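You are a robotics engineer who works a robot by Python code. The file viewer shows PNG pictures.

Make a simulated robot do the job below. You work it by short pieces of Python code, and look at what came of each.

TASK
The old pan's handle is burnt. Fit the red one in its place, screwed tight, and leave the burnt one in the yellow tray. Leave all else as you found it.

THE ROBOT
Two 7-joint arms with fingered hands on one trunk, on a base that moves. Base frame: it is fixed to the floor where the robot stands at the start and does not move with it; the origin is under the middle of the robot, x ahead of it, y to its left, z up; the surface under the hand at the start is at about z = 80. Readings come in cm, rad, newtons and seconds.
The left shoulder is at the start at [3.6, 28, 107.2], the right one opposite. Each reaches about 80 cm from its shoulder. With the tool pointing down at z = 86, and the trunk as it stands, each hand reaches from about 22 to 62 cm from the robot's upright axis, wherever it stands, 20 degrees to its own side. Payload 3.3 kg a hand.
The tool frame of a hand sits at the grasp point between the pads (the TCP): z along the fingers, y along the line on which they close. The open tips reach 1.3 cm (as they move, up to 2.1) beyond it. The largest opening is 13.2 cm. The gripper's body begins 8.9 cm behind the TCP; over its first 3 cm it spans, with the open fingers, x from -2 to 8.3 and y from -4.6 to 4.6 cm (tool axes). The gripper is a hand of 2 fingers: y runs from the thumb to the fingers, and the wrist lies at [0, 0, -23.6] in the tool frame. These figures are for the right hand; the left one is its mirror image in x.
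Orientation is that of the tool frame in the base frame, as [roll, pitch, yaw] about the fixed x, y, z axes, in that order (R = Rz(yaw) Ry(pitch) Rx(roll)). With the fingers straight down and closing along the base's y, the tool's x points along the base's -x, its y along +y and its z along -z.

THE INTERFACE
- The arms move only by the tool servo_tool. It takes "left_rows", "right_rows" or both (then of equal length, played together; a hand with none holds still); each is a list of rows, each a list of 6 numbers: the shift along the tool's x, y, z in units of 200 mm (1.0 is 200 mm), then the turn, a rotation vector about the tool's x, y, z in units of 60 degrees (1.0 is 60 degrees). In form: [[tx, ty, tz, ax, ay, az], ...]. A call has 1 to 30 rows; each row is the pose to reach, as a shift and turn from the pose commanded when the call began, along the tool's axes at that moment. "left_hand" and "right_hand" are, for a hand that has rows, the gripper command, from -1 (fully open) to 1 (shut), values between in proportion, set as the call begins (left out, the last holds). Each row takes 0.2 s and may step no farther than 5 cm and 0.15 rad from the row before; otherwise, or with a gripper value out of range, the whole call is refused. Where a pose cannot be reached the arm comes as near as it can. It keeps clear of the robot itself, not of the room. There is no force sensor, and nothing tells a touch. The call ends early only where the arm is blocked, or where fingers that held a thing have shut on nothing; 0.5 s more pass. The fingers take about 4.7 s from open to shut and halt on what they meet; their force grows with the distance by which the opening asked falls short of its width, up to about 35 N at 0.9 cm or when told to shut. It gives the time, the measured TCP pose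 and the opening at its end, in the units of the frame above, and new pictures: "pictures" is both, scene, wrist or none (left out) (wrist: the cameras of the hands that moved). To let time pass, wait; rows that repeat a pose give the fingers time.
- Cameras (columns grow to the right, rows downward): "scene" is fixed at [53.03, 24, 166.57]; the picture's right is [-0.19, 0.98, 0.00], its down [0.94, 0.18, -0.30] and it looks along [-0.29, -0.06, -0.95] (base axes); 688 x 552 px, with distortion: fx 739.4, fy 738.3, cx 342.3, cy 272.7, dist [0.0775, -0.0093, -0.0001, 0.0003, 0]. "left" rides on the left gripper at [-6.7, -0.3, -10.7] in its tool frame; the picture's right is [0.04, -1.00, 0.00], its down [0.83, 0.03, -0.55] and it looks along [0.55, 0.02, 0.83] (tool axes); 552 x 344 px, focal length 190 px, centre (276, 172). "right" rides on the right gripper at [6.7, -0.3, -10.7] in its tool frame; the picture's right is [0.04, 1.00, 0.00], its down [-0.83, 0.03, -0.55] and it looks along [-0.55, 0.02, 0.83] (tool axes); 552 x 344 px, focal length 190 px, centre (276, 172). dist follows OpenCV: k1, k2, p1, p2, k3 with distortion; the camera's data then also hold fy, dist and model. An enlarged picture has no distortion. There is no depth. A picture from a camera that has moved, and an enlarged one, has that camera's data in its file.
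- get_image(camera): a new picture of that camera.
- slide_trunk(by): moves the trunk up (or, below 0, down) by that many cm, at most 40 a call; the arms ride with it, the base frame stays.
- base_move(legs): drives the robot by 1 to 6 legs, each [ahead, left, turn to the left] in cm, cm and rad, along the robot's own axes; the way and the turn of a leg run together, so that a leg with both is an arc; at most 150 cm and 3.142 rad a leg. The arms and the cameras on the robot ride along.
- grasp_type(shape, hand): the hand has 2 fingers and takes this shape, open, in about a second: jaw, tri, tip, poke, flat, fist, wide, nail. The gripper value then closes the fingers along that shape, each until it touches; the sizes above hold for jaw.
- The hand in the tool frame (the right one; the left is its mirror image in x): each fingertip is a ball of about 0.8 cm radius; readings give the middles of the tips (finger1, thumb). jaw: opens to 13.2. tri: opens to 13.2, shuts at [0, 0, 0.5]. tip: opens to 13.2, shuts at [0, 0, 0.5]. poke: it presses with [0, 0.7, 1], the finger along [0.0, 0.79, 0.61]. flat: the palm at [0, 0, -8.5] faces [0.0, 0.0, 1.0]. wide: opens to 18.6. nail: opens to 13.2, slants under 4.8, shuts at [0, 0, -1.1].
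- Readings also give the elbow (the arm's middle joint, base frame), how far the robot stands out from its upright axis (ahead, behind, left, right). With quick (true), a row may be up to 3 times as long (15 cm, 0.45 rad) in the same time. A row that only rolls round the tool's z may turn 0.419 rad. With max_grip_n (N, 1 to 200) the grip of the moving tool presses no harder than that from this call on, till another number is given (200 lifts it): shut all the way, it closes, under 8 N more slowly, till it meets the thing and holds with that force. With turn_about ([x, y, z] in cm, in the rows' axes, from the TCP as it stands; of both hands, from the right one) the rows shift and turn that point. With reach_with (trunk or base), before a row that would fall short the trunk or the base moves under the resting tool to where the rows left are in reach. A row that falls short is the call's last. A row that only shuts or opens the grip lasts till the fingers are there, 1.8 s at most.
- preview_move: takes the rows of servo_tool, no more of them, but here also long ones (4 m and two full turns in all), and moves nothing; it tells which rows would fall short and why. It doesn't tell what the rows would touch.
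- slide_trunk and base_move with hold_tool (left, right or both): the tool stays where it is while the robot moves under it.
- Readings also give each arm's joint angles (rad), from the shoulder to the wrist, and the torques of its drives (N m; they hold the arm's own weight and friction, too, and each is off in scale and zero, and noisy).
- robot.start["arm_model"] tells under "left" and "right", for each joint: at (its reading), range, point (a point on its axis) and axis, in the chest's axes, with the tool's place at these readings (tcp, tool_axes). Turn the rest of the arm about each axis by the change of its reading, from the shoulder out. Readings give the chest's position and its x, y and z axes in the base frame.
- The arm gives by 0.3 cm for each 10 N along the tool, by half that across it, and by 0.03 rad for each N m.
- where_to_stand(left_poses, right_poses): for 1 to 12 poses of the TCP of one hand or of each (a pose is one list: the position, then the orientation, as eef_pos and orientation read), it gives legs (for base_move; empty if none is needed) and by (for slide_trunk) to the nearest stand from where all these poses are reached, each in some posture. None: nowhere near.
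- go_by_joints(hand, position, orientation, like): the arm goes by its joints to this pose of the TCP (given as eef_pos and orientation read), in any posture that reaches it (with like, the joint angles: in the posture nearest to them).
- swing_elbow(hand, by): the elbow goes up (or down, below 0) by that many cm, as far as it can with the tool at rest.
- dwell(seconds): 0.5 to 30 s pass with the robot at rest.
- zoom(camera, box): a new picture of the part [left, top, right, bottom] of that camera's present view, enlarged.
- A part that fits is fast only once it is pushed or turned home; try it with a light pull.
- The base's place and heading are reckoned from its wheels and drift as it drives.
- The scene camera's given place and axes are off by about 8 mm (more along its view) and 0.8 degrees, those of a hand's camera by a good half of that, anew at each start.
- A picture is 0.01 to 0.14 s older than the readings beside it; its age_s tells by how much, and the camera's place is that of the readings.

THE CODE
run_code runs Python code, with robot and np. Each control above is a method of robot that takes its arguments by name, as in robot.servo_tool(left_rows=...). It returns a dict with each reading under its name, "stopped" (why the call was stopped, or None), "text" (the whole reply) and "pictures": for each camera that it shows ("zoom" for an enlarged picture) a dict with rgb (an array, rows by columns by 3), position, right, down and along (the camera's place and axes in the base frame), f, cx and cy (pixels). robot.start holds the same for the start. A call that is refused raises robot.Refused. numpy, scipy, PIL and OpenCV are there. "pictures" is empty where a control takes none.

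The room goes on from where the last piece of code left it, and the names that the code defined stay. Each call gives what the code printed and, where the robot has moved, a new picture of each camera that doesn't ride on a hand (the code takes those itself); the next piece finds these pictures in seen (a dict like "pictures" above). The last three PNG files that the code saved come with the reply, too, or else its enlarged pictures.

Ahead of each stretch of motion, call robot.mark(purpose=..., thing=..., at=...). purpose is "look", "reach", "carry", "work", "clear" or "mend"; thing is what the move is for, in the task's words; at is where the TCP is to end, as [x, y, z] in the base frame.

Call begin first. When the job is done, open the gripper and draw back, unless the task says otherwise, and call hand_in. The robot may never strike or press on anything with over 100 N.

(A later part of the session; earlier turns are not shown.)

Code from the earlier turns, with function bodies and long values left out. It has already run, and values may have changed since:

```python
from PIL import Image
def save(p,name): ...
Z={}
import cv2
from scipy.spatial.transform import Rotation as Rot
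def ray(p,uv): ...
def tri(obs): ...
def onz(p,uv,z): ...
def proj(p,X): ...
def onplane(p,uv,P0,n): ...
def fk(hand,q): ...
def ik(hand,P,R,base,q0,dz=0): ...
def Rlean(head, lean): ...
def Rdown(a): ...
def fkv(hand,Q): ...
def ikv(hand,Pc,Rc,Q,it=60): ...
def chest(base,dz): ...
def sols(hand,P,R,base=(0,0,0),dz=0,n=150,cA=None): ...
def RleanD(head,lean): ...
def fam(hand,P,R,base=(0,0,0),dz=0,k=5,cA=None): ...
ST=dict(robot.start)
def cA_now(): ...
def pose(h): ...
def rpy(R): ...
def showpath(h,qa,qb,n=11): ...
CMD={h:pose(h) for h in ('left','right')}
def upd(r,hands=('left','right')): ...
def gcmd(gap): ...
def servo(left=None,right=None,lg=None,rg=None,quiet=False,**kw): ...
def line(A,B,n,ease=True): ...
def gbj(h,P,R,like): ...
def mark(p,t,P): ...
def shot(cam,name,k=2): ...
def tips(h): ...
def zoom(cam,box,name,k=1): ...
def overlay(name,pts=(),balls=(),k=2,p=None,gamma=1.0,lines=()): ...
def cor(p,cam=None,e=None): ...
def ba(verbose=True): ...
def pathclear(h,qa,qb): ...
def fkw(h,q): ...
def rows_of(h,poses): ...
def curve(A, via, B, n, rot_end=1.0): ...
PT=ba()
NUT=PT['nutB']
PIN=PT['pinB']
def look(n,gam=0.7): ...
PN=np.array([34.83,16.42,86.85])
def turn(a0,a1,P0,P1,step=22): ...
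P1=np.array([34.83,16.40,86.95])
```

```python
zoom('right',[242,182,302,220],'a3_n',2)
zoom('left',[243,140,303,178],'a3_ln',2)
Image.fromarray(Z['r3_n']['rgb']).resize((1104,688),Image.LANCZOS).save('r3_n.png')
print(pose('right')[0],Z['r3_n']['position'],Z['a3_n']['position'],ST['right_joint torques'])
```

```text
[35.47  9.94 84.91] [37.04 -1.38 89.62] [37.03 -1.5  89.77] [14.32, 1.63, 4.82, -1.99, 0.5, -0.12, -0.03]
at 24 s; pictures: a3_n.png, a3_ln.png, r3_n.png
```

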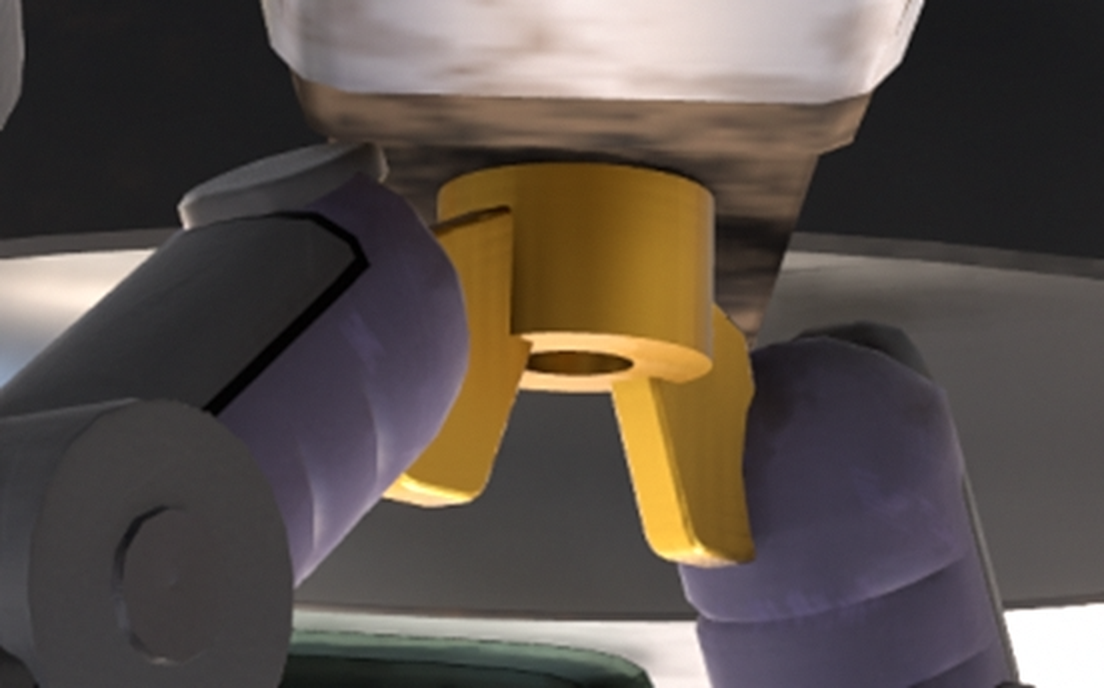

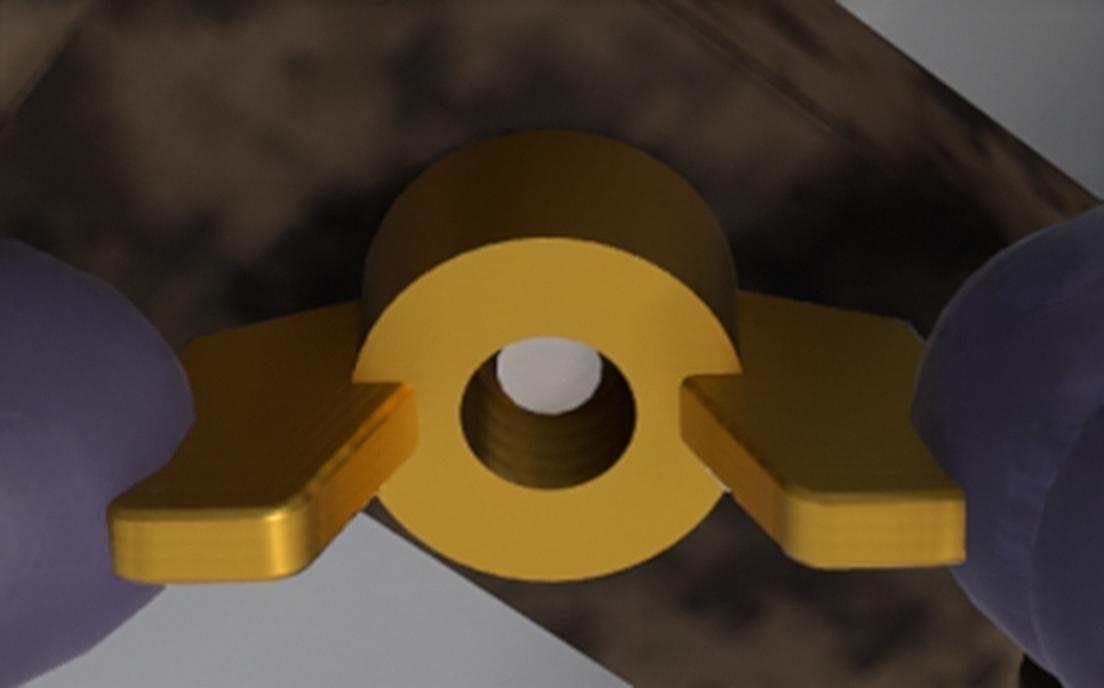

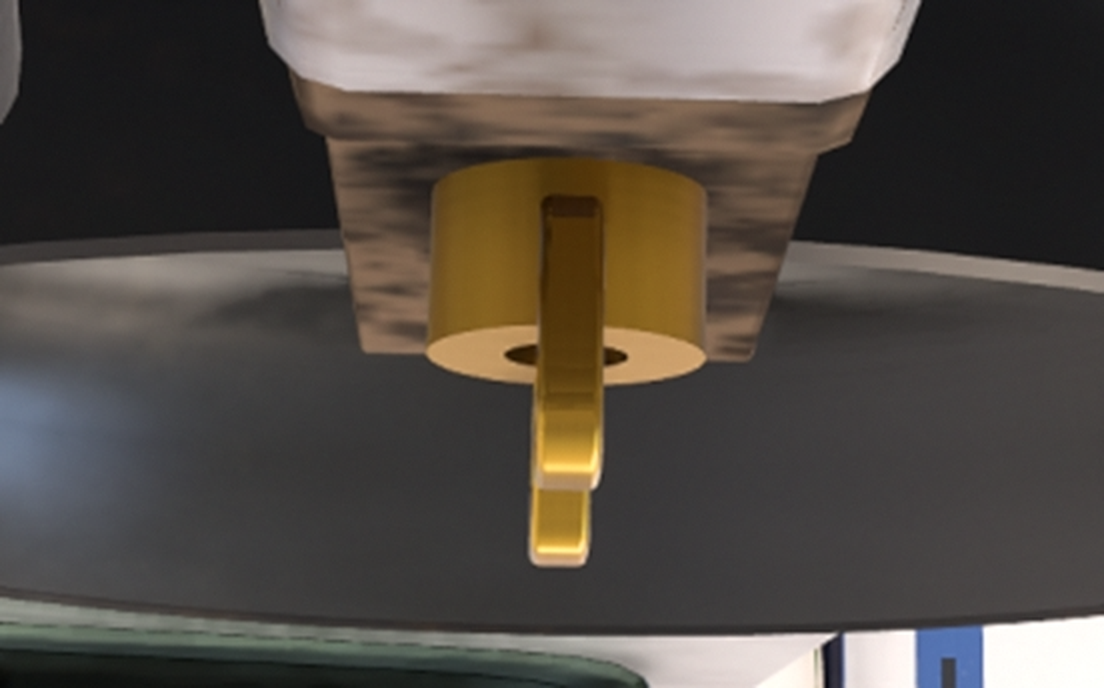

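```python
XY=np.array([34.83,16.38])
def stroke(a_from,a_to,z_grip,z_end,force=25):
    Pg=np.r_[XY,z_grip]
    r=servo(left=[CMD['left']]+turn(a_to,a_from,CMD['left'][0],Pg,22.6),lg=4.4)
    if r['stopped']:return False
    r=servo(left=[CMD['left']],lg=0,max_grip_n=force)
    if r['stopped'] or not 2.7<ST['left_finger_gap']<3.4:return False
    r=servo(left=turn(a_from,a_to,Pg,np.r_[XY,z_end],22.6))
    return not r['stopped'] and 2.7<ST['left_finger_gap']<3.4
def look2(n,gam=0.7):
    a=zoom('left',[243,140,303,178],n+'_l');b=zoom('right',[242,182,302,220],n+'_r')
    g=lambda x:(255*(x/255.)**gam).astype('uint8')
    im=Image.fromarray(g(np.vstack([a['rgb'],b['rgb']]))).resize((828,1032),Image.LANCZOS)
    import os
    for s in '_l','_r':os.remove(n+s+'.png')
    im.save(n+'.png');print('right',pose('right')[0],ST['right_joint torques'])
print(stroke(46.4,226.4,86.85,86.93));TOT=400
look2('a4')
```

```text
t 26.8 stopped None
left [34.89 16.3  87.07] dP [ 0.06 -0.08  0.22] dR [-0.1  0.  -0.2] gap 4.45 tips [[-0.04, 2.99, 0.53], [0.03, -3.1, 0.47]]
   q [2.428, 0.271, -2.176, 2.053, -0.913, 0.506, -0.614] tau [12.09, 0.21, 4.0, -2.95, -0.01, 0.02, 0.04]
t 28.2 stopped None
left [34.71 16.44 86.91] dP [-0.12  0.06  0.06] dR [-0.1  0.1 -0.1] gap 2.82 tips [[-0.04, 2.2, 0.45], [0.0, -2.21, 0.47]]
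   q [2.426, 0.271, -2.176, 2.053, -0.913, 0.504, -0.614] tau [12.59, 0.52, 3.84, -2.83, -0.16, 0.16, 0.07]
t 30.3 stopped None
left [34.68 16.44 86.9 ] dP [-0.15  0.06 -0.03] dR [-0.2  0.2 -0.1] gap 2.82 tips [[0.06, 2.15, 0.39], [-0.04, -2.08, 0.47]]
   q [2.243, 0.356, -1.913, 2.03, -1.208, 0.445, 2.47] tau [13.67, 1.02, 5.21, -2.5, -0.05, -0.05, 0.01]
True
right [35.55  9.96 84.78] [14.19, 1.73, 4.95, -1.11, 0.7, -0.06, 0.01]
at 30 s; pictures: scene, a4.png
```

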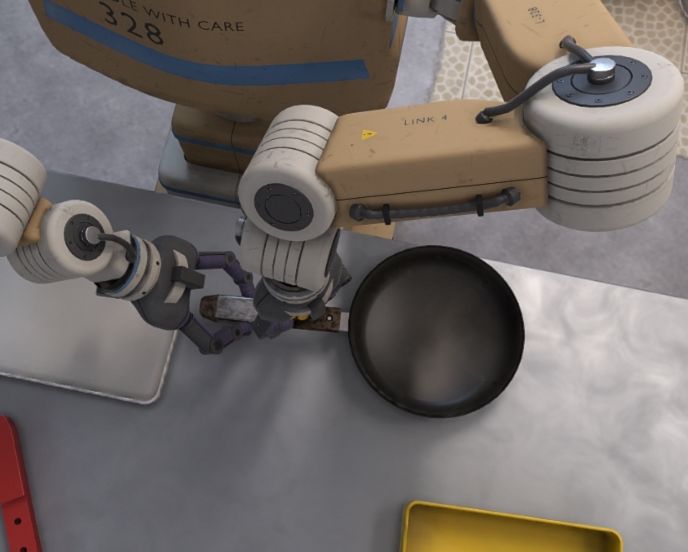

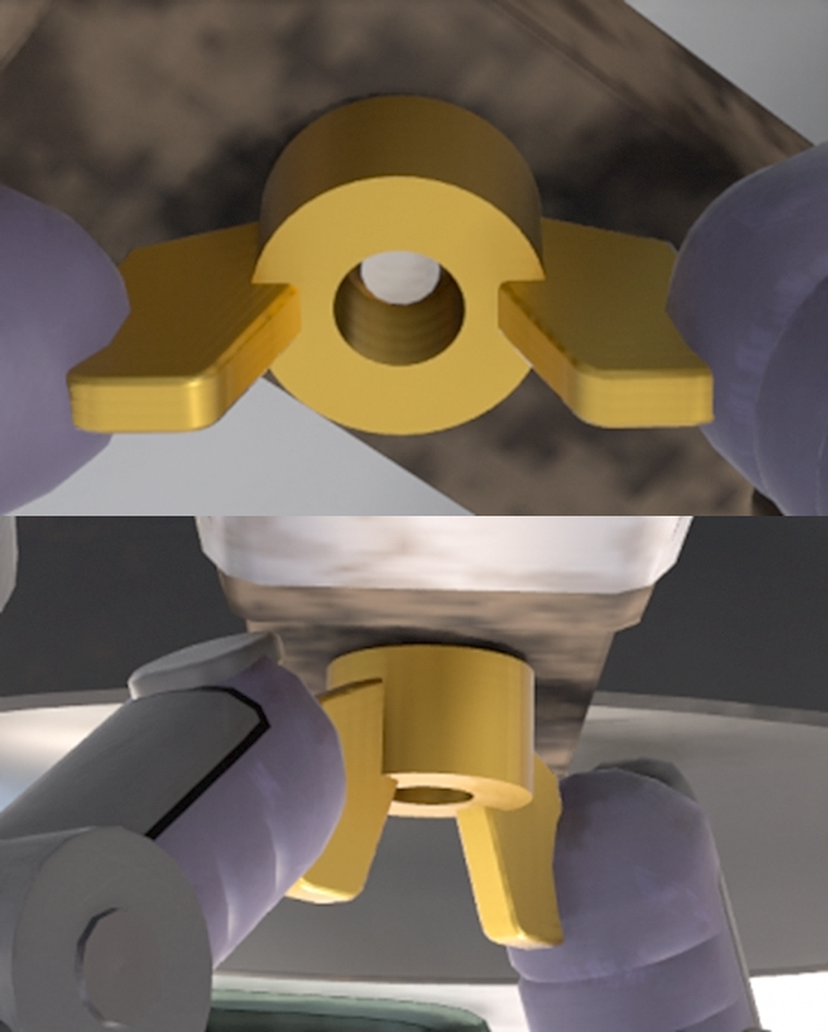

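```python
XY=np.array([34.75,16.41])
def stroke(a_from,a_to,z_grip,z_end,force=25):
    Pg=np.r_[XY,z_grip]
    r=servo(left=[CMD['left']]+turn(a_to,a_from,CMD['left'][0],Pg,22.6),lg=4.4)
    if r['stopped']:return False
    r=servo(left=[CMD['left']]+turn(a_from,a_to,Pg,np.r_[XY,z_end],22.6),lg=0,max_grip_n=force)
    return not r['stopped'] and 2.7<ST['left_finger_gap']<3.4
print(stroke(46.4,226.4,86.88,87.05,20));TOT+=180
look2('a5')
```

```text
t 33.7 stopped None
left [34.82 16.58 86.86] dP [ 0.07  0.17 -0.02] dR [-0.   0.3  0.2] gap 4.58 tips [[-0.06, 3.07, 0.56], [-0.02, -3.1, 0.37]]
   q [2.426, 0.271, -2.18, 2.053, -0.911, 0.506, -0.613] tau [11.37, 1.03, 3.69, -2.7, 0.02, -0.06, 0.06]
t 37.0 stopped None
left [34.74 16.25 86.88] dP [-0.01 -0.16 -0.17] dR [-0.2 -0.2  0.3] gap 2.75 tips [[0.01, 1.97, 0.58], [0.04, -2.37, 0.42]]
   q [2.244, 0.353, -1.92, 2.037, -1.199, 0.436, 2.484] tau [13.04, 0.87, 5.16, -1.95, -0.51, 0.54, 0.07]
True
right [35.48 10.04 84.75] [14.92, 2.7, 4.32, -2.28, -0.05, -0.37, 0.04]
at 37 s; pictures: scene, a5.png
```

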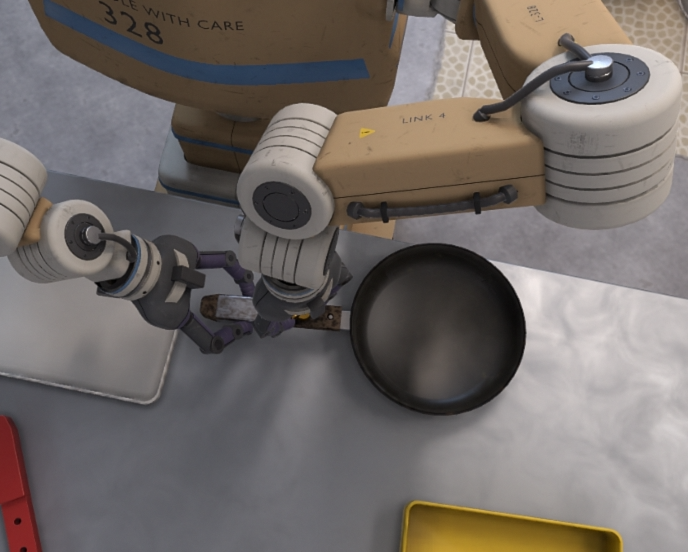

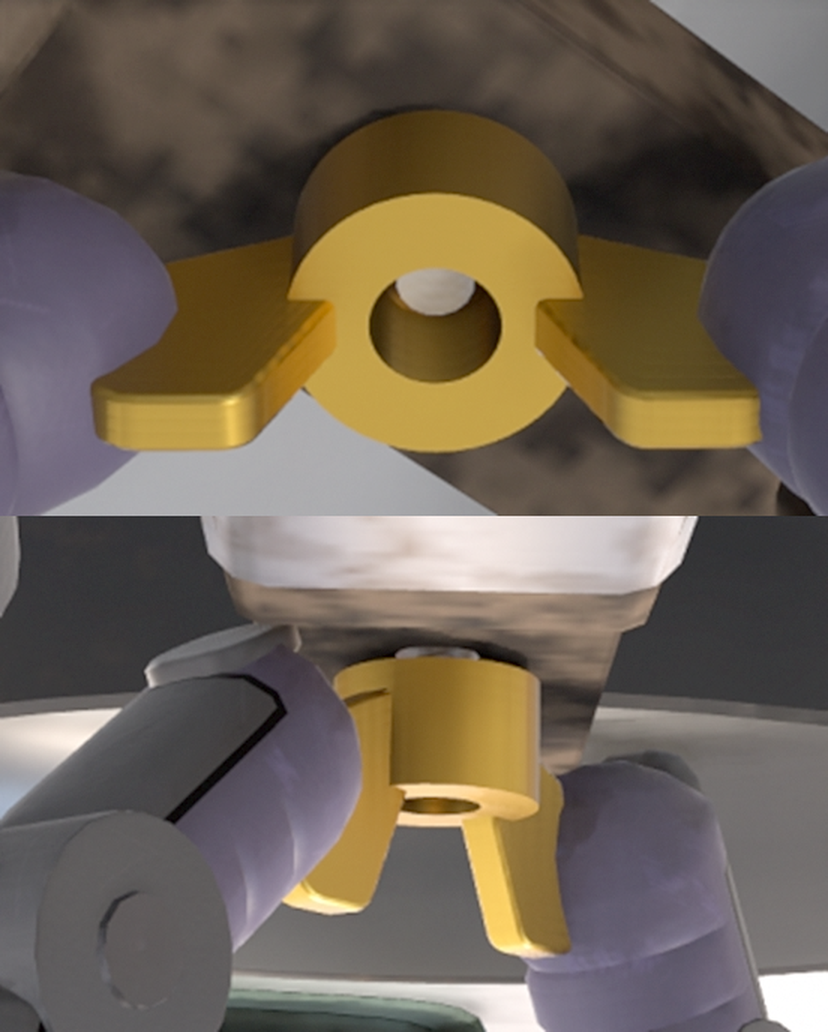

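```python
th=np.linspace(0,2*np.pi,48,endpoint=False)
def nut_parts():
    boss=np.array([[0.75*np.cos(t),0.75*np.sin(t),z] for t in th for z in (-0.94,0)])
    prof=[(0.6,0.15),(1.4,0.62),(1.67,1.66),(1.64,1.8),(1.54,1.88),(0.93,1.89),(0.54,1.03)]
    return [boss]+[np.array([[x,s*r,h-0.94] for r,h in prof for x in (-0.16,0.16)]) for s in (1,-1)]
NP=nut_parts()
def projv(p,X):
    d=X-p['position'];z=d@p['along'];return np.c_[p['cx']+p['f']*(d@p['right'])/z,p['cy']+p['f']*(d@p['down'])/z]
def render(p,parts,C,R):
    m=np.zeros(p['rgb'].shape[:2],np.uint8)
    for V in parts:
        cv2.fillConvexPoly(m,cv2.convexHull(((projv(p,V@R.T+C)-0.5)*16).round().astype(np.int32)),1,shift=4)
    return m
def ymask(p):
    hsv=cv2.cvtColor(cv2.GaussianBlur(p['rgb'],(3,3),0),cv2.COLOR_RGB2HSV)
    m=((hsv[...,0]>=12)&(hsv[...,0]<=35)&((hsv[...,1]>165)|((hsv[...,2]>190)&(hsv[...,1]>70)))&(hsv[...,2]>25)).astype(np.uint8)
    m=cv2.morphologyEx(m,cv2.MORPH_CLOSE,np.ones((5,5),np.uint8));m=cv2.morphologyEx(m,cv2.MORPH_OPEN,np.ones((5,5),np.uint8))
    cs,_=cv2.findContours(m,cv2.RETR_EXTERNAL,cv2.CHAIN_APPROX_NONE);o=np.zeros_like(m);cv2.drawContours(o,[max(cs,key=cv2.contourArea)],-1,1,-1);return o
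def mom(m):
    M=cv2.moments(m);return np.array([M['m10']/M['m00'],M['m01']/M['m00'],np.degrees(0.5*np.arctan2(2*M['mu11'],M['mu20']-M['mu02']))])
Rz=lambda a:Rot.from_euler('z',a,degrees=True).as_matrix()
def findnut(name,z,a0):
    p=cor(zoom('left',[228,132,320,189],name));m=ymask(p);t=mom(m);x=np.r_[pose('left')[0][:2],a0]
    f=lambda x:mom(render(p,NP,np.r_[x[:2],z],Rz(x[2])))
    for i in range(4):
        f0=f(x);J=np.array([(f(x+d)-f(x-d))/2/np.abs(d).max() for d in np.diag([.1,.1,4])]).T;x=x+np.linalg.solve(J,t-f0)
    mm=render(p,NP,np.r_[x[:2],z],Rz(x[2]));iou=(mm&m).sum()/(mm|m).sum()
    im=(255*(p['rgb']/255.)**.7).astype('uint8').copy();cv2.drawContours(im,cv2.findContours(mm,cv2.RETR_EXTERNAL,cv2.CHAIN_APPROX_NONE)[0],-1,(0,255,0),1);Image.fromarray(im).save(name+'.png')
    print('nut at',x,'iou',round(iou,3));return x,iou
def back(a_from,a_to,z):
    return servo(left=[CMD['left']]+turn(a_from,a_to,CMD['left'][0],np.r_[XY,z],22.6),lg=4.4)
XY=np.array([34.72,16.36])
r=back(226.4,46.4,86.95)
x,iou=findnut('n6',NUT[2]+TOT/3600,46.4)
```

```text
t 40.0 stopped None
left [34.66 16.2  86.91] dP [-0.06 -0.16 -0.04] dR [ 0.1  0.1 -0. ] gap 4.48 tips [[-0.04, 3.07, 0.47], [-0.09, -3.01, 0.43]]
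   q [2.424, 0.271, -2.166, 2.054, -0.922, 0.504, -0.607] tau [11.12, 1.03, 4.13, -2.54, -0.03, -0.08, 0.0]
nut at [34.917 16.33  44.539] iou 0.924
at 40 s; pictures: scene, n6.png
```

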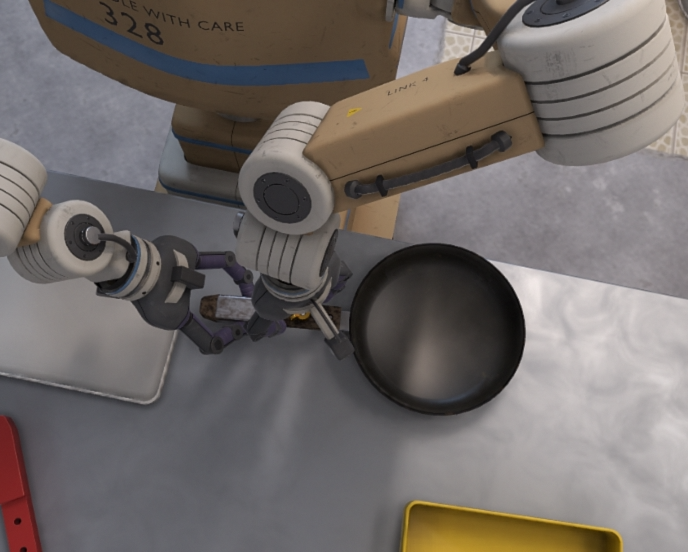

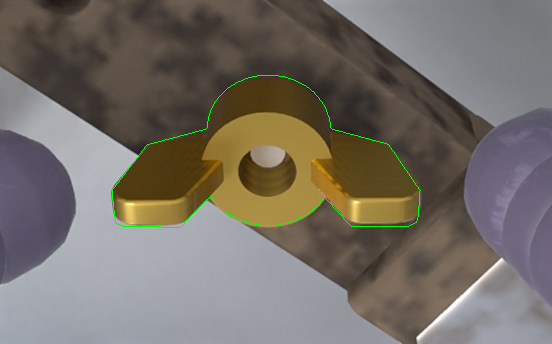

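```python
CAMT={}
for h in ('left','right'):
    ps=[];As=[];seen_=set()
    for n,p in Z.items():
        if p.get('cam')==h and tuple(p['position']) not in seen_:
            seen_.add(tuple(p['position']));P,R=p['poses'][h];ps.append(R.T@(p['position']-P));As.append(R.T@np.c_[p['right'],p['down'],p['along']]);print(n,ps[-1],As[-1][:,2])
    CAMT[h]=(np.mean(ps,0),Rot.from_matrix(np.array(As)).mean().as_matrix());print(h,CAMT[h],np.std(ps,0))
for q in ([2.234,0.353,-1.911,2.028,-1.208,0.433,-1.368],[2.234,0.354,-1.913,2.028,-1.208,0.435,-1.372],[2.253,0.353,-1.93,2.032,-1.19,0.449,-0.845],[2.244,0.353,-1.923,2.03,-1.196,0.442,2.47],[2.428,0.271,-2.176,2.053,-0.913,0.506,-0.614],[2.426,0.271,-2.176,2.053,-0.913,0.504,-0.614],[2.243,0.356,-1.913,2.03,-1.208,0.445,2.47],[2.426,0.271,-2.18,2.053,-0.911,0.506,-0.613],[2.244,0.353,-1.92,2.037,-1.199,0.436,2.484],ST['left_joint angles']):
    print(fkw('left',q)[0])
```

```text
l2_n [ -6.84   -0.243 -10.785] [0.552 0.025 0.834]
l3 [ -6.712  -0.219 -10.693] [0.554 0.022 0.832]
a0_l [ -6.698  -0.283 -10.765] [0.551 0.023 0.834]
a1_l [ -6.813  -0.508 -10.637] [0.553 0.022 0.833]
a2_l [ -6.656  -0.325 -10.657] [0.554 0.024 0.832]
a3_l [ -6.697  -0.236 -10.767] [0.552 0.022 0.834]
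a4_l [ -6.655  -0.2   -10.617] [0.552 0.022 0.834]
a5_l [ -6.648  -0.254 -10.691] [0.554 0.022 0.833]
n6 [ -6.881  -0.294 -10.671] [0.553 0.021 0.833]
left (array([ -6.733,  -0.285, -10.698]), array([[ 0.04 ,  0.832,  0.553],
       [-0.999,  0.033,  0.023],
       [ 0.   , -0.553,  0.833]])) [0.083 0.087 0.058]
r2_f [  6.564  -0.27  -10.682] [-0.551  0.021  0.834]
r3_f [  6.57   -0.298 -10.541] [-0.552  0.023  0.833]
r5 [  6.575  -0.289 -10.532] [-0.553  0.023  0.833]
a0_r [  6.607  -0.427 -10.53 ] [-0.551  0.021  0.834]
a1_r [  6.607  -0.427 -10.53 ] [-0.552  0.021  0.834]
a2_r [  6.599  -0.434 -10.538] [-0.551  0.021  0.834]
a3_r [  6.633  -0.305 -10.623] [-0.552  0.023  0.833]
a4_r [  6.605  -0.252 -10.721] [-0.554  0.022  0.832]
a5_r [  6.663  -0.249 -10.777] [-0.553  0.019  0.833]
right (array([  6.603,  -0.328, -10.608]), array([[ 0.041, -0.833, -0.552],
       [ 0.999,  0.035,  0.021],
       [ 0.001, -0.553,  0.833]])) [0.03  0.074 0.091]
[34.597 16.006 86.884]
[34.558 16.089 86.851]
[34.433 16.174 87.054]
[34.492 16.09  86.935]
[34.516 16.181 87.144]
[34.523 16.174 87.082]
[34.469 16.16  87.121]
[34.478 16.265 87.018]
[34.45  16.131 86.921]
[34.462 16.087 87.171]
at 40 s; pictures: none, as the robot has not moved
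```

```python
def fixed(p,h=None,pose_=None):
    h=h or p['cam'];P,R=pose_ if pose_ is not None else CMD[h];q=dict(p)
    q['position']=P+R@CAMT[h][0];q['right'],q['down'],q['along']=(R@CAMT[h][1]).T;return cor(q,h)
TOOL=(np.zeros(3),np.eye(3))
for n,uv,zz in [('l3',(273.7,217),2.8),('a0_l',(261,222),0.97),('a1_l',(265,223),1.02),('a3_ln',(274,206.5),1.0),('a4_l',(266.5,205),0.96),('a5_l',(290,216.5),0.95),('n6',(267,170),0.96)]:
    print(n,onz(fixed(Z[n],pose_=TOOL),uv,zz))
p=fixed(Z['l3'],pose_=TOOL);print([onz(p,uv,0.44) for uv in [(79,281),(458.5,271)]])
zoom('scene',[275,290,355,354],'s6');overlay('s6',[NUT,PIN,PT['cfB']],p=cor(Z['s6']),k=1,lines=[[NUT+[0.75*np.cos(t),0.75*np.sin(t),0.16] for t in th]])
zoom('right',[217,170,329,240],'r6',2)
```

```text
l3 [ 0.057 -0.168  2.8  ]
a0_l [-0.005  0.031  0.97 ]
a1_l [ 0.046 -0.036  1.02 ]
a3_ln [ 0.148 -0.07   1.   ]
a4_l [ 0.109 -0.015  0.96 ]
a5_l [ 0.212 -0.191  0.95 ]
n6 [-0.088 -0.063  0.96 ]
[array([-0.036,  3.13 ,  0.44 ]), array([-0.008, -3.324,  0.44 ])]
at 40 s; pictures: s6.png, r6.png
```

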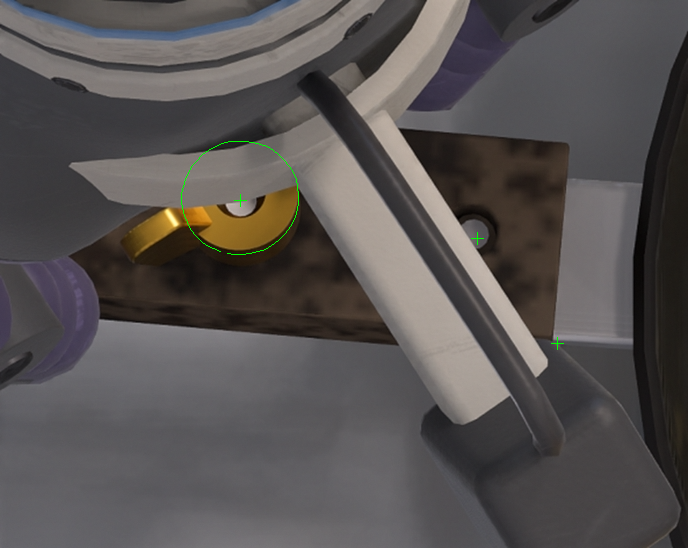

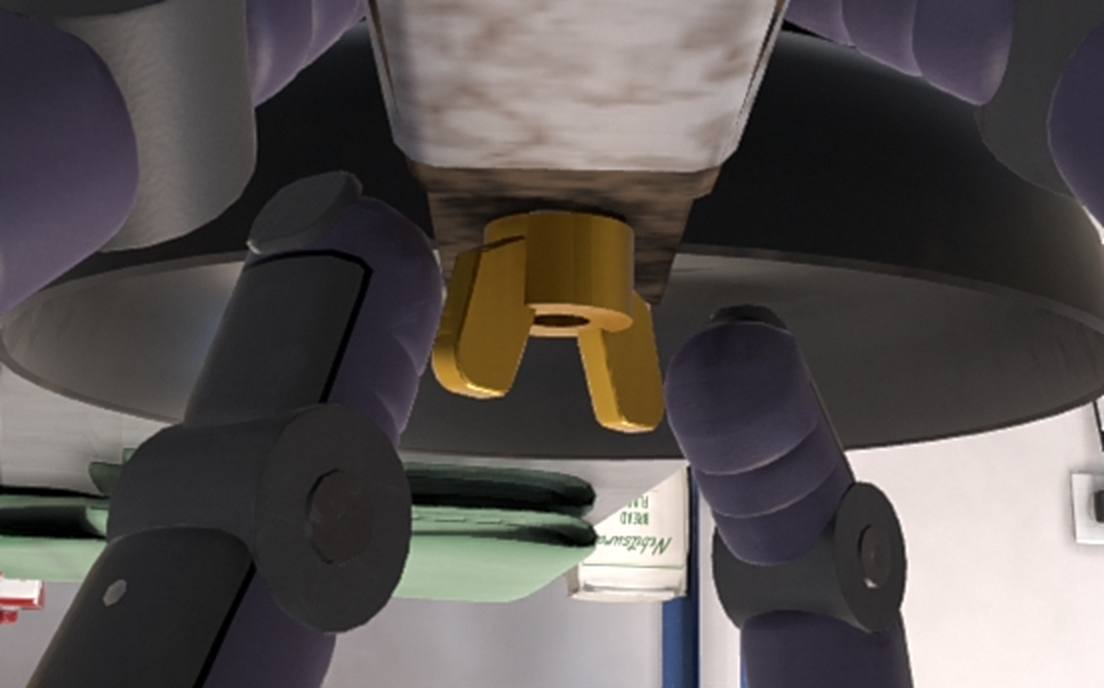

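```python
XY=np.array([34.80,16.39]);ZT=NUT[2]
def findnut(name,z,a0):
    p=fixed(zoom('left',[228,132,320,189],name));m=ymask(p);t=mom(m);x=np.r_[CMD['left'][0][:2],a0]
    f=lambda x:mom(render(p,NP,np.r_[x[:2],z],Rz(x[2])))
    for i in range(4):
        f0=f(x);J=np.array([(f(x+d)-f(x-d))/2/np.abs(d).max() for d in np.diag([.1,.1,4])]).T;x=x+np.linalg.solve(J,t-f0)
    mm=render(p,NP,np.r_[x[:2],z],Rz(x[2]));iou=(mm&m).sum()/(mm|m).sum()
    im=(255*(p['rgb']/255.)**.7).astype('uint8').copy();cv2.drawContours(im,cv2.findContours(mm,cv2.RETR_EXTERNAL,cv2.CHAIN_APPROX_NONE)[0],-1,(0,255,0),1);Image.fromarray(im).save(name+'.png')
    x[:2]+=0.06*CMD['left'][1][:2,1]
    print('nut at',x,'iou',round(iou,3));return x,iou
def pinch_turn(a0,a1,zg,ze,force=25,step=22.6):
    Pg=np.r_[XY,zg]
    r=servo(left=[(Pg,Rdown(a0))],lg=0,max_grip_n=force)
    if r['stopped'] or not 2.65<ST['left_finger_gap']<3.4:return False
    r=servo(left=turn(a0,a1,Pg,np.r_[XY,ze],step))
    return not r['stopped'] and 2.65<ST['left_finger_gap']<3.4
zg=ZT+TOT/3600+1.0
print(pinch_turn(45.4,226.4,zg,zg+0.15));TOT+=180
look2('a6')
```

```text
t 40.7 stopped None
left [34.56 16.34 87.01] dP [-0.24 -0.05  0.01] dR [-0.1  0.3  0.4] gap 3.18 tips [[-0.01, 2.36, 0.5], [0.06, -2.35, 0.45]]
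   q [2.426, 0.274, -2.168, 2.053, -0.92, 0.508, -0.623] tau [11.77, 1.0, 3.51, -2.28, -0.22, 0.21, 0.06]
t 43.0 stopped None
left [34.77 16.4  87.19] dP [-0.03  0.01  0.04] dR [-0.4 -0.3  0. ] gap 0.47 tips [[-0.02, 0.1, 0.23], [0.0, -0.98, 0.27]]
   q [2.251, 0.358, -1.918, 2.037, -1.199, 0.442, 2.473] tau [11.41, 0.81, 3.68, -2.24, -0.51, -0.02, 0.07]
False
right [35.48  9.89 84.82] [14.88, 1.47, 6.28, -1.51, 1.17, 0.21, 0.01]
at 43 s; pictures: scene, a6.png
```

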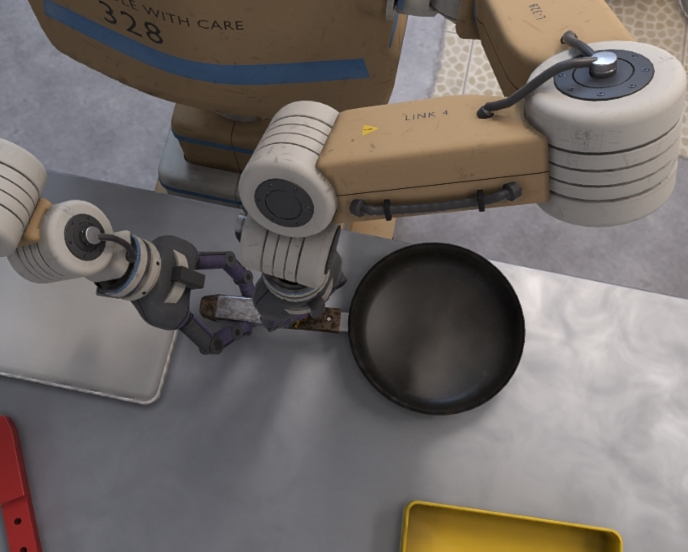

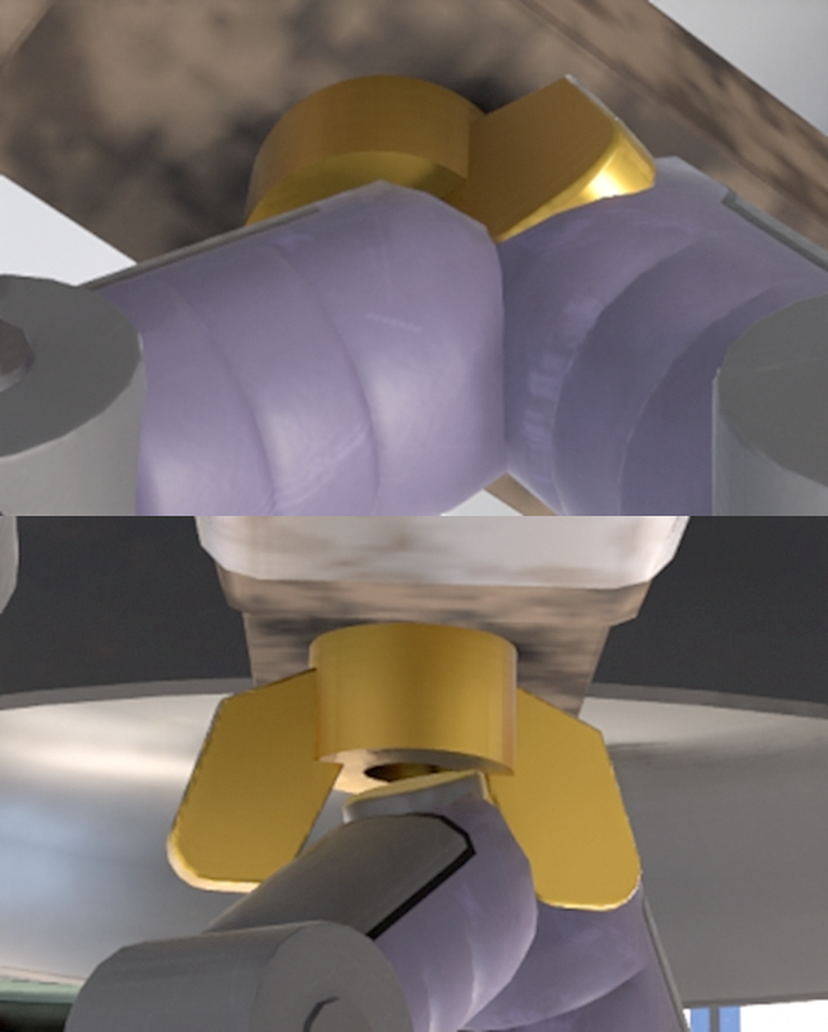

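```python
mark('mend','wing nut',CMD['left'][0])
r=servo(left=[CMD['left']],lg=4.4)
zoom('right',[242,182,302,220],'r7',2)
zoom('left',[228,128,320,185],'l7');overlay('l7',gamma=0.7)
zoom('scene',[275,290,355,354],'s7');overlay('s7',[NUT,PIN,PT['cfB']],p=cor(Z['s7']),k=1,lines=[[NUT+[0.75*np.cos(t),0.75*np.sin(t),0.16] for t in th]])
```

```text
t 44.6 stopped None
left [34.78 16.31 87.23] dP [-0.02 -0.08  0.08] dR [-0.3 -0.  -0.2] gap 4.42 tips [[-0.04, 2.98, 0.48], [-0.03, -2.97, 0.54]]
   q [2.25, 0.353, -1.92, 2.032, -1.201, 0.445, 2.47] tau [12.3, 0.19, 4.39, -2.38, -0.02, 0.06, 0.06]
at 45 s; pictures: scene, r7.png, l7.png, s7.png
```

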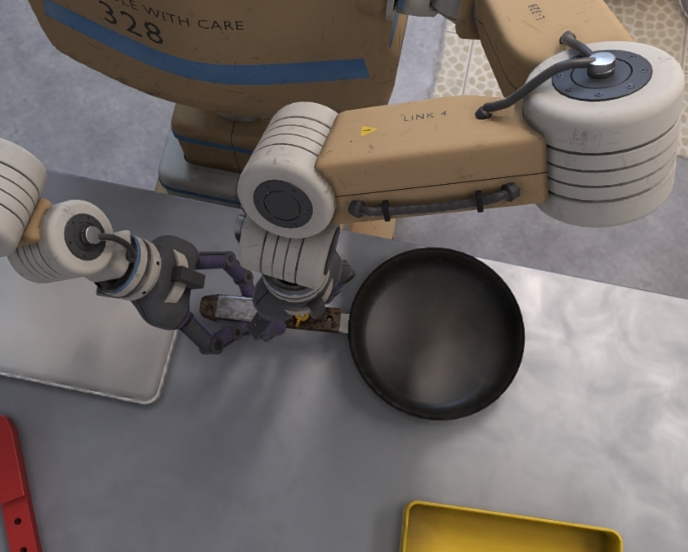

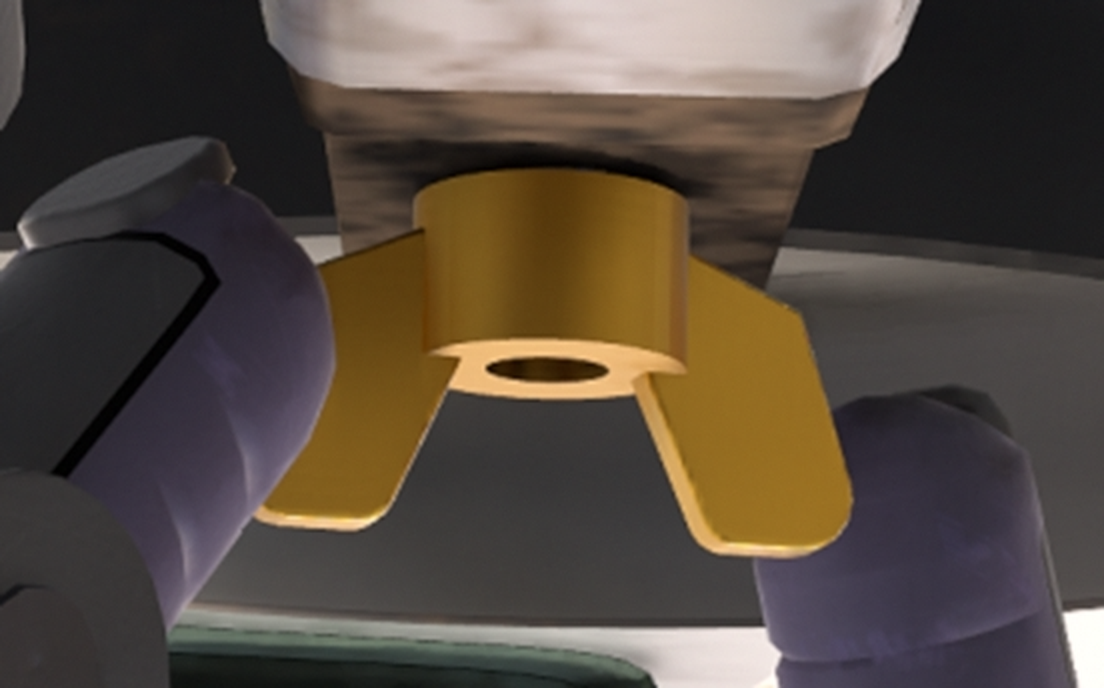

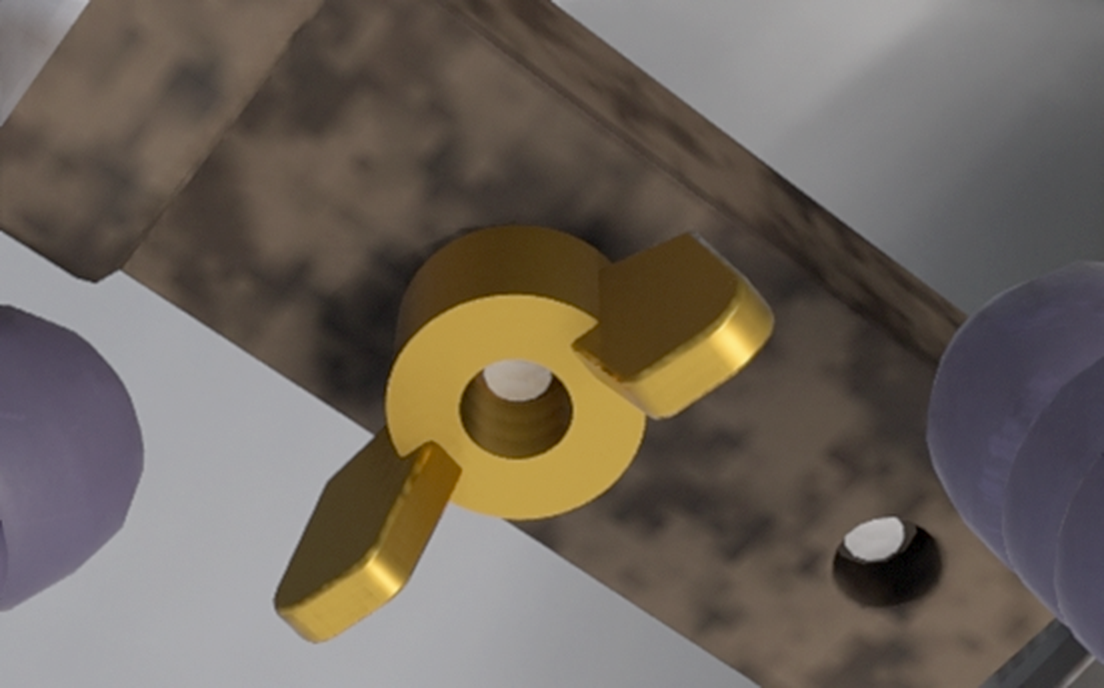

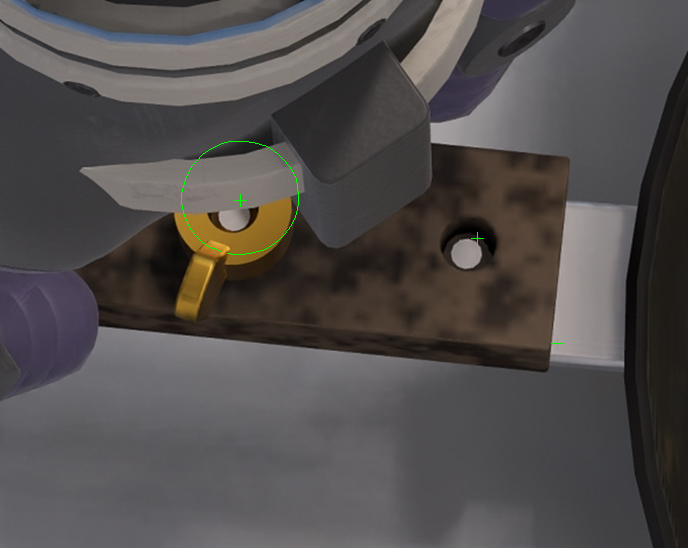

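```python
TOT=625
x1,iou=findnut('n7',ZT+TOT/3600,91)
XY=x1[:2].copy();zg=ZT+TOT/3600+0.95
r=servo(left=turn(226.4,x1[2],CMD['left'][0],np.r_[XY,zg],22.6))
x2,iou=findnut('n8',ZT+TOT/3600,x1[2])
print(onz(cor(Z['s7']),(233,208),ZT+0.17))
```

```text
nut at [34.901 16.431 81.577] iou 0.875
t 46.4 stopped None
left [34.93 16.52 86.89] dP [ 0.03  0.09 -0.07] dR [-0.1  0.2 -0.1] gap 4.35 tips [[-0.04, 2.98, 0.48], [-0.03, -2.97, 0.54]]
   q [2.386, 0.295, -2.122, 2.046, -0.979, 0.492, -0.019] tau [11.38, 0.48, 3.96, -2.63, 0.0, 0.0, 0.04]
nut at [35.028 16.239 81.902] iou 0.93
[34.996 16.298 86.004]
at 46 s; pictures: scene, n7.png, n8.png
```

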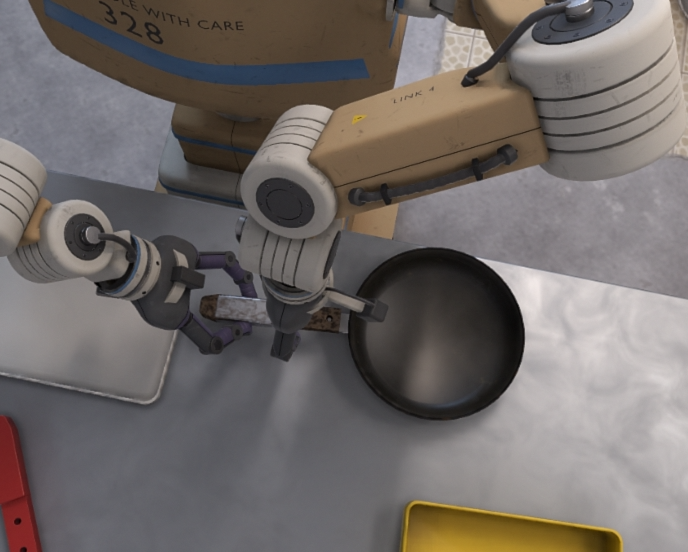

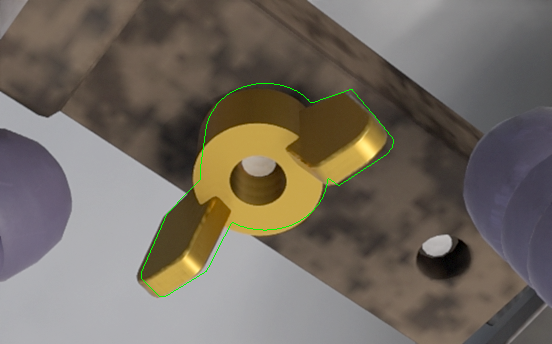

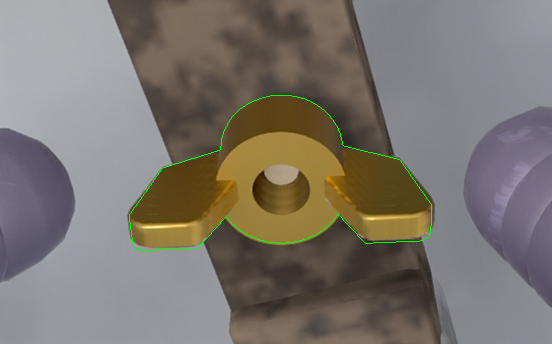

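```python
XY=np.array([34.99,16.30]);TOT=616
def turn_e(a0,a1,P0,P1,step=22.6):
    d=abs(a1-a0);n=int(np.ceil((d-8)/step));s=np.r_[8,8+(d-8)*np.arange(1,n+1)/n]/d
    return [(np.array(P0)+(np.array(P1)-P0)*t,Rdown(a0+(a1-a0)*t)) for t in s]
def pinch_turn(a0,a1,zg,ze,force=25,step=22.6):
    Pg=np.r_[XY,zg]
    r=servo(left=[(Pg,Rdown(a0))]*4,lg=0,max_grip_n=force)
    if r['stopped'] or not 2.65<ST['left_finger_gap']<3.08:return False
    r=servo(left=turn_e(a0,a1,Pg,np.r_[XY,ze],step))
    return not r['stopped'] and 2.65<ST['left_finger_gap']<3.4
print(pinch_turn(81.8,226.4,zg,zg+0.12));TOT=760
look2('a8')
```

```text
t 48.2 stopped None
left [34.9  16.44 86.82] dP [-0.09  0.14 -0.14] dR [-0.2  0.2 -0.1] gap 2.78 tips [[0.01, 2.11, 0.47], [0.04, -1.98, 0.42]]
   q [2.384, 0.291, -2.121, 2.042, -0.979, 0.494, -0.014] tau [13.73, 1.54, 4.81, -3.22, -0.23, 0.06, 0.06]
t 50.2 stopped None
left [34.94 16.39 86.86] dP [-0.05  0.09 -0.22] dR [-0.1 -0.1 -0.1] gap 2.73 tips [[0.01, 2.11, 0.47], [0.05, -2.12, 0.4]]
   q [2.246, 0.349, -1.922, 2.025, -1.201, 0.442, 2.468] tau [13.81, 0.81, 6.5, -3.21, 0.62, -0.1, 0.09]
True
right [35.5   9.83 84.84] [13.33, 0.97, 4.82, -1.26, 0.88, -0.04, -0.01]
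at 50 s; pictures: scene, a8.png
```

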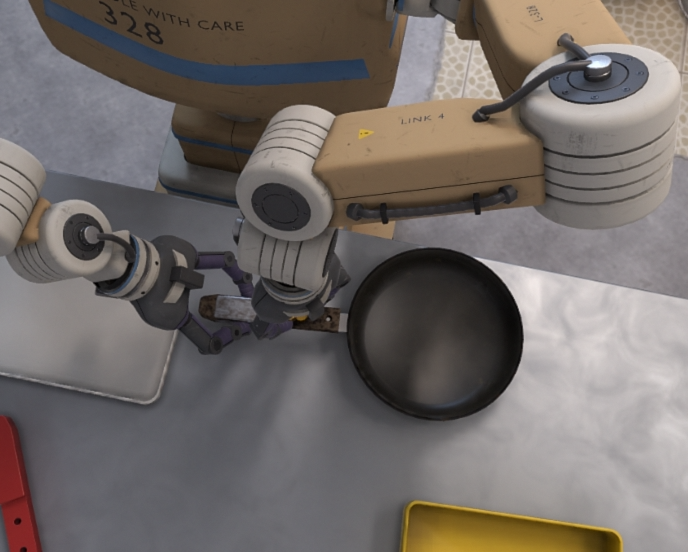

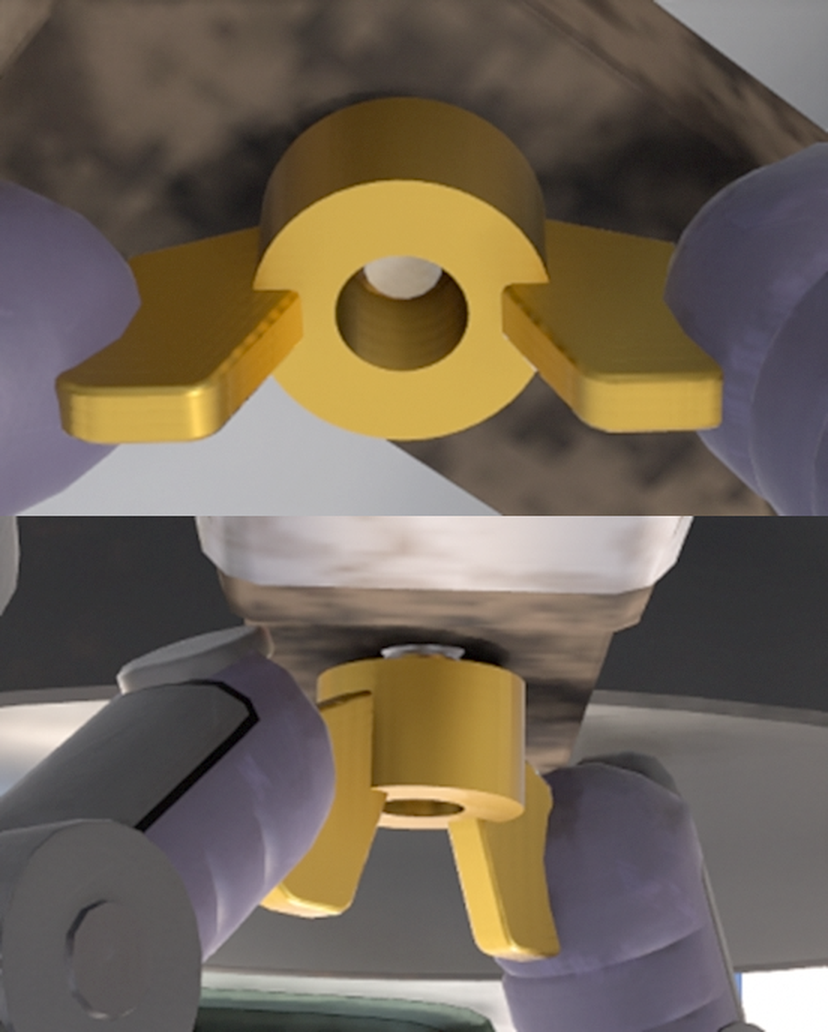

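```python
def cycle(n):
    global XY,TOT
    zg=ZT+TOT/3600+0.98
    r=back(226.4,46.4,zg)
    if r['stopped']:return False
    x,iou=findnut('n'+n,ZT+TOT/3600,46.4)
    if iou<0.85 or np.linalg.norm(x[:2]-XY)>0.35 or abs(x[2]-46.4)>8:return False
    XY=XY+0.7*(x[:2]-XY)
    ok=pinch_turn(x[2],226.4,zg,zg+0.12);TOT+=180
    look2('a'+n);return ok
print(cycle('9'),TOT,XY)
```

```text
t 53.6 stopped None
left [35.07 16.38 86.98] dP [ 0.08  0.08 -0.05] dR [ 0.1 -0.1  0. ] gap 4.47 tips [[0.01, 2.98, 0.49], [-0.06, -3.13, 0.58]]
   q [2.428, 0.267, -2.176, 2.042, -0.916, 0.51, -0.616] tau [11.34, 0.82, 3.63, -2.82, -0.02, -0.06, 0.08]
nut at [34.874 16.169 45.23 ] iou 0.924
t 55.0 stopped None
left [34.99 16.25 86.92] dP [ 0.08  0.04 -0.11] dR [-0.   0.1 -0. ] gap 2.92 tips [[-0.04, 2.23, 0.44], [0.02, -2.17, 0.44]]
   q [2.424, 0.265, -2.175, 2.046, -0.913, 0.504, -0.634] tau [12.71, 1.21, 4.03, -2.59, -0.07, 0.18, 0.0]
t 57.3 stopped None
left [34.94 16.33 87.07] dP [ 0.03  0.12 -0.08] dR [-0.1  0.1  0.4] gap 2.88 tips [[-0.01, 2.05, 0.4], [0.02, -2.17, 0.44]]
   q [2.248, 0.347, -1.92, 2.019, -1.204, 0.45, 2.473] tau [14.71, 0.45, 7.08, -3.8, 0.6, -0.32, 0.1]
right [35.59  9.76 85.02] [13.03, 0.22, 4.91, -0.96, 0.87, 0.13, -0.01]
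True 940 [34.909 16.208]
at 57 s; pictures: scene, n9.png, a9.png
```

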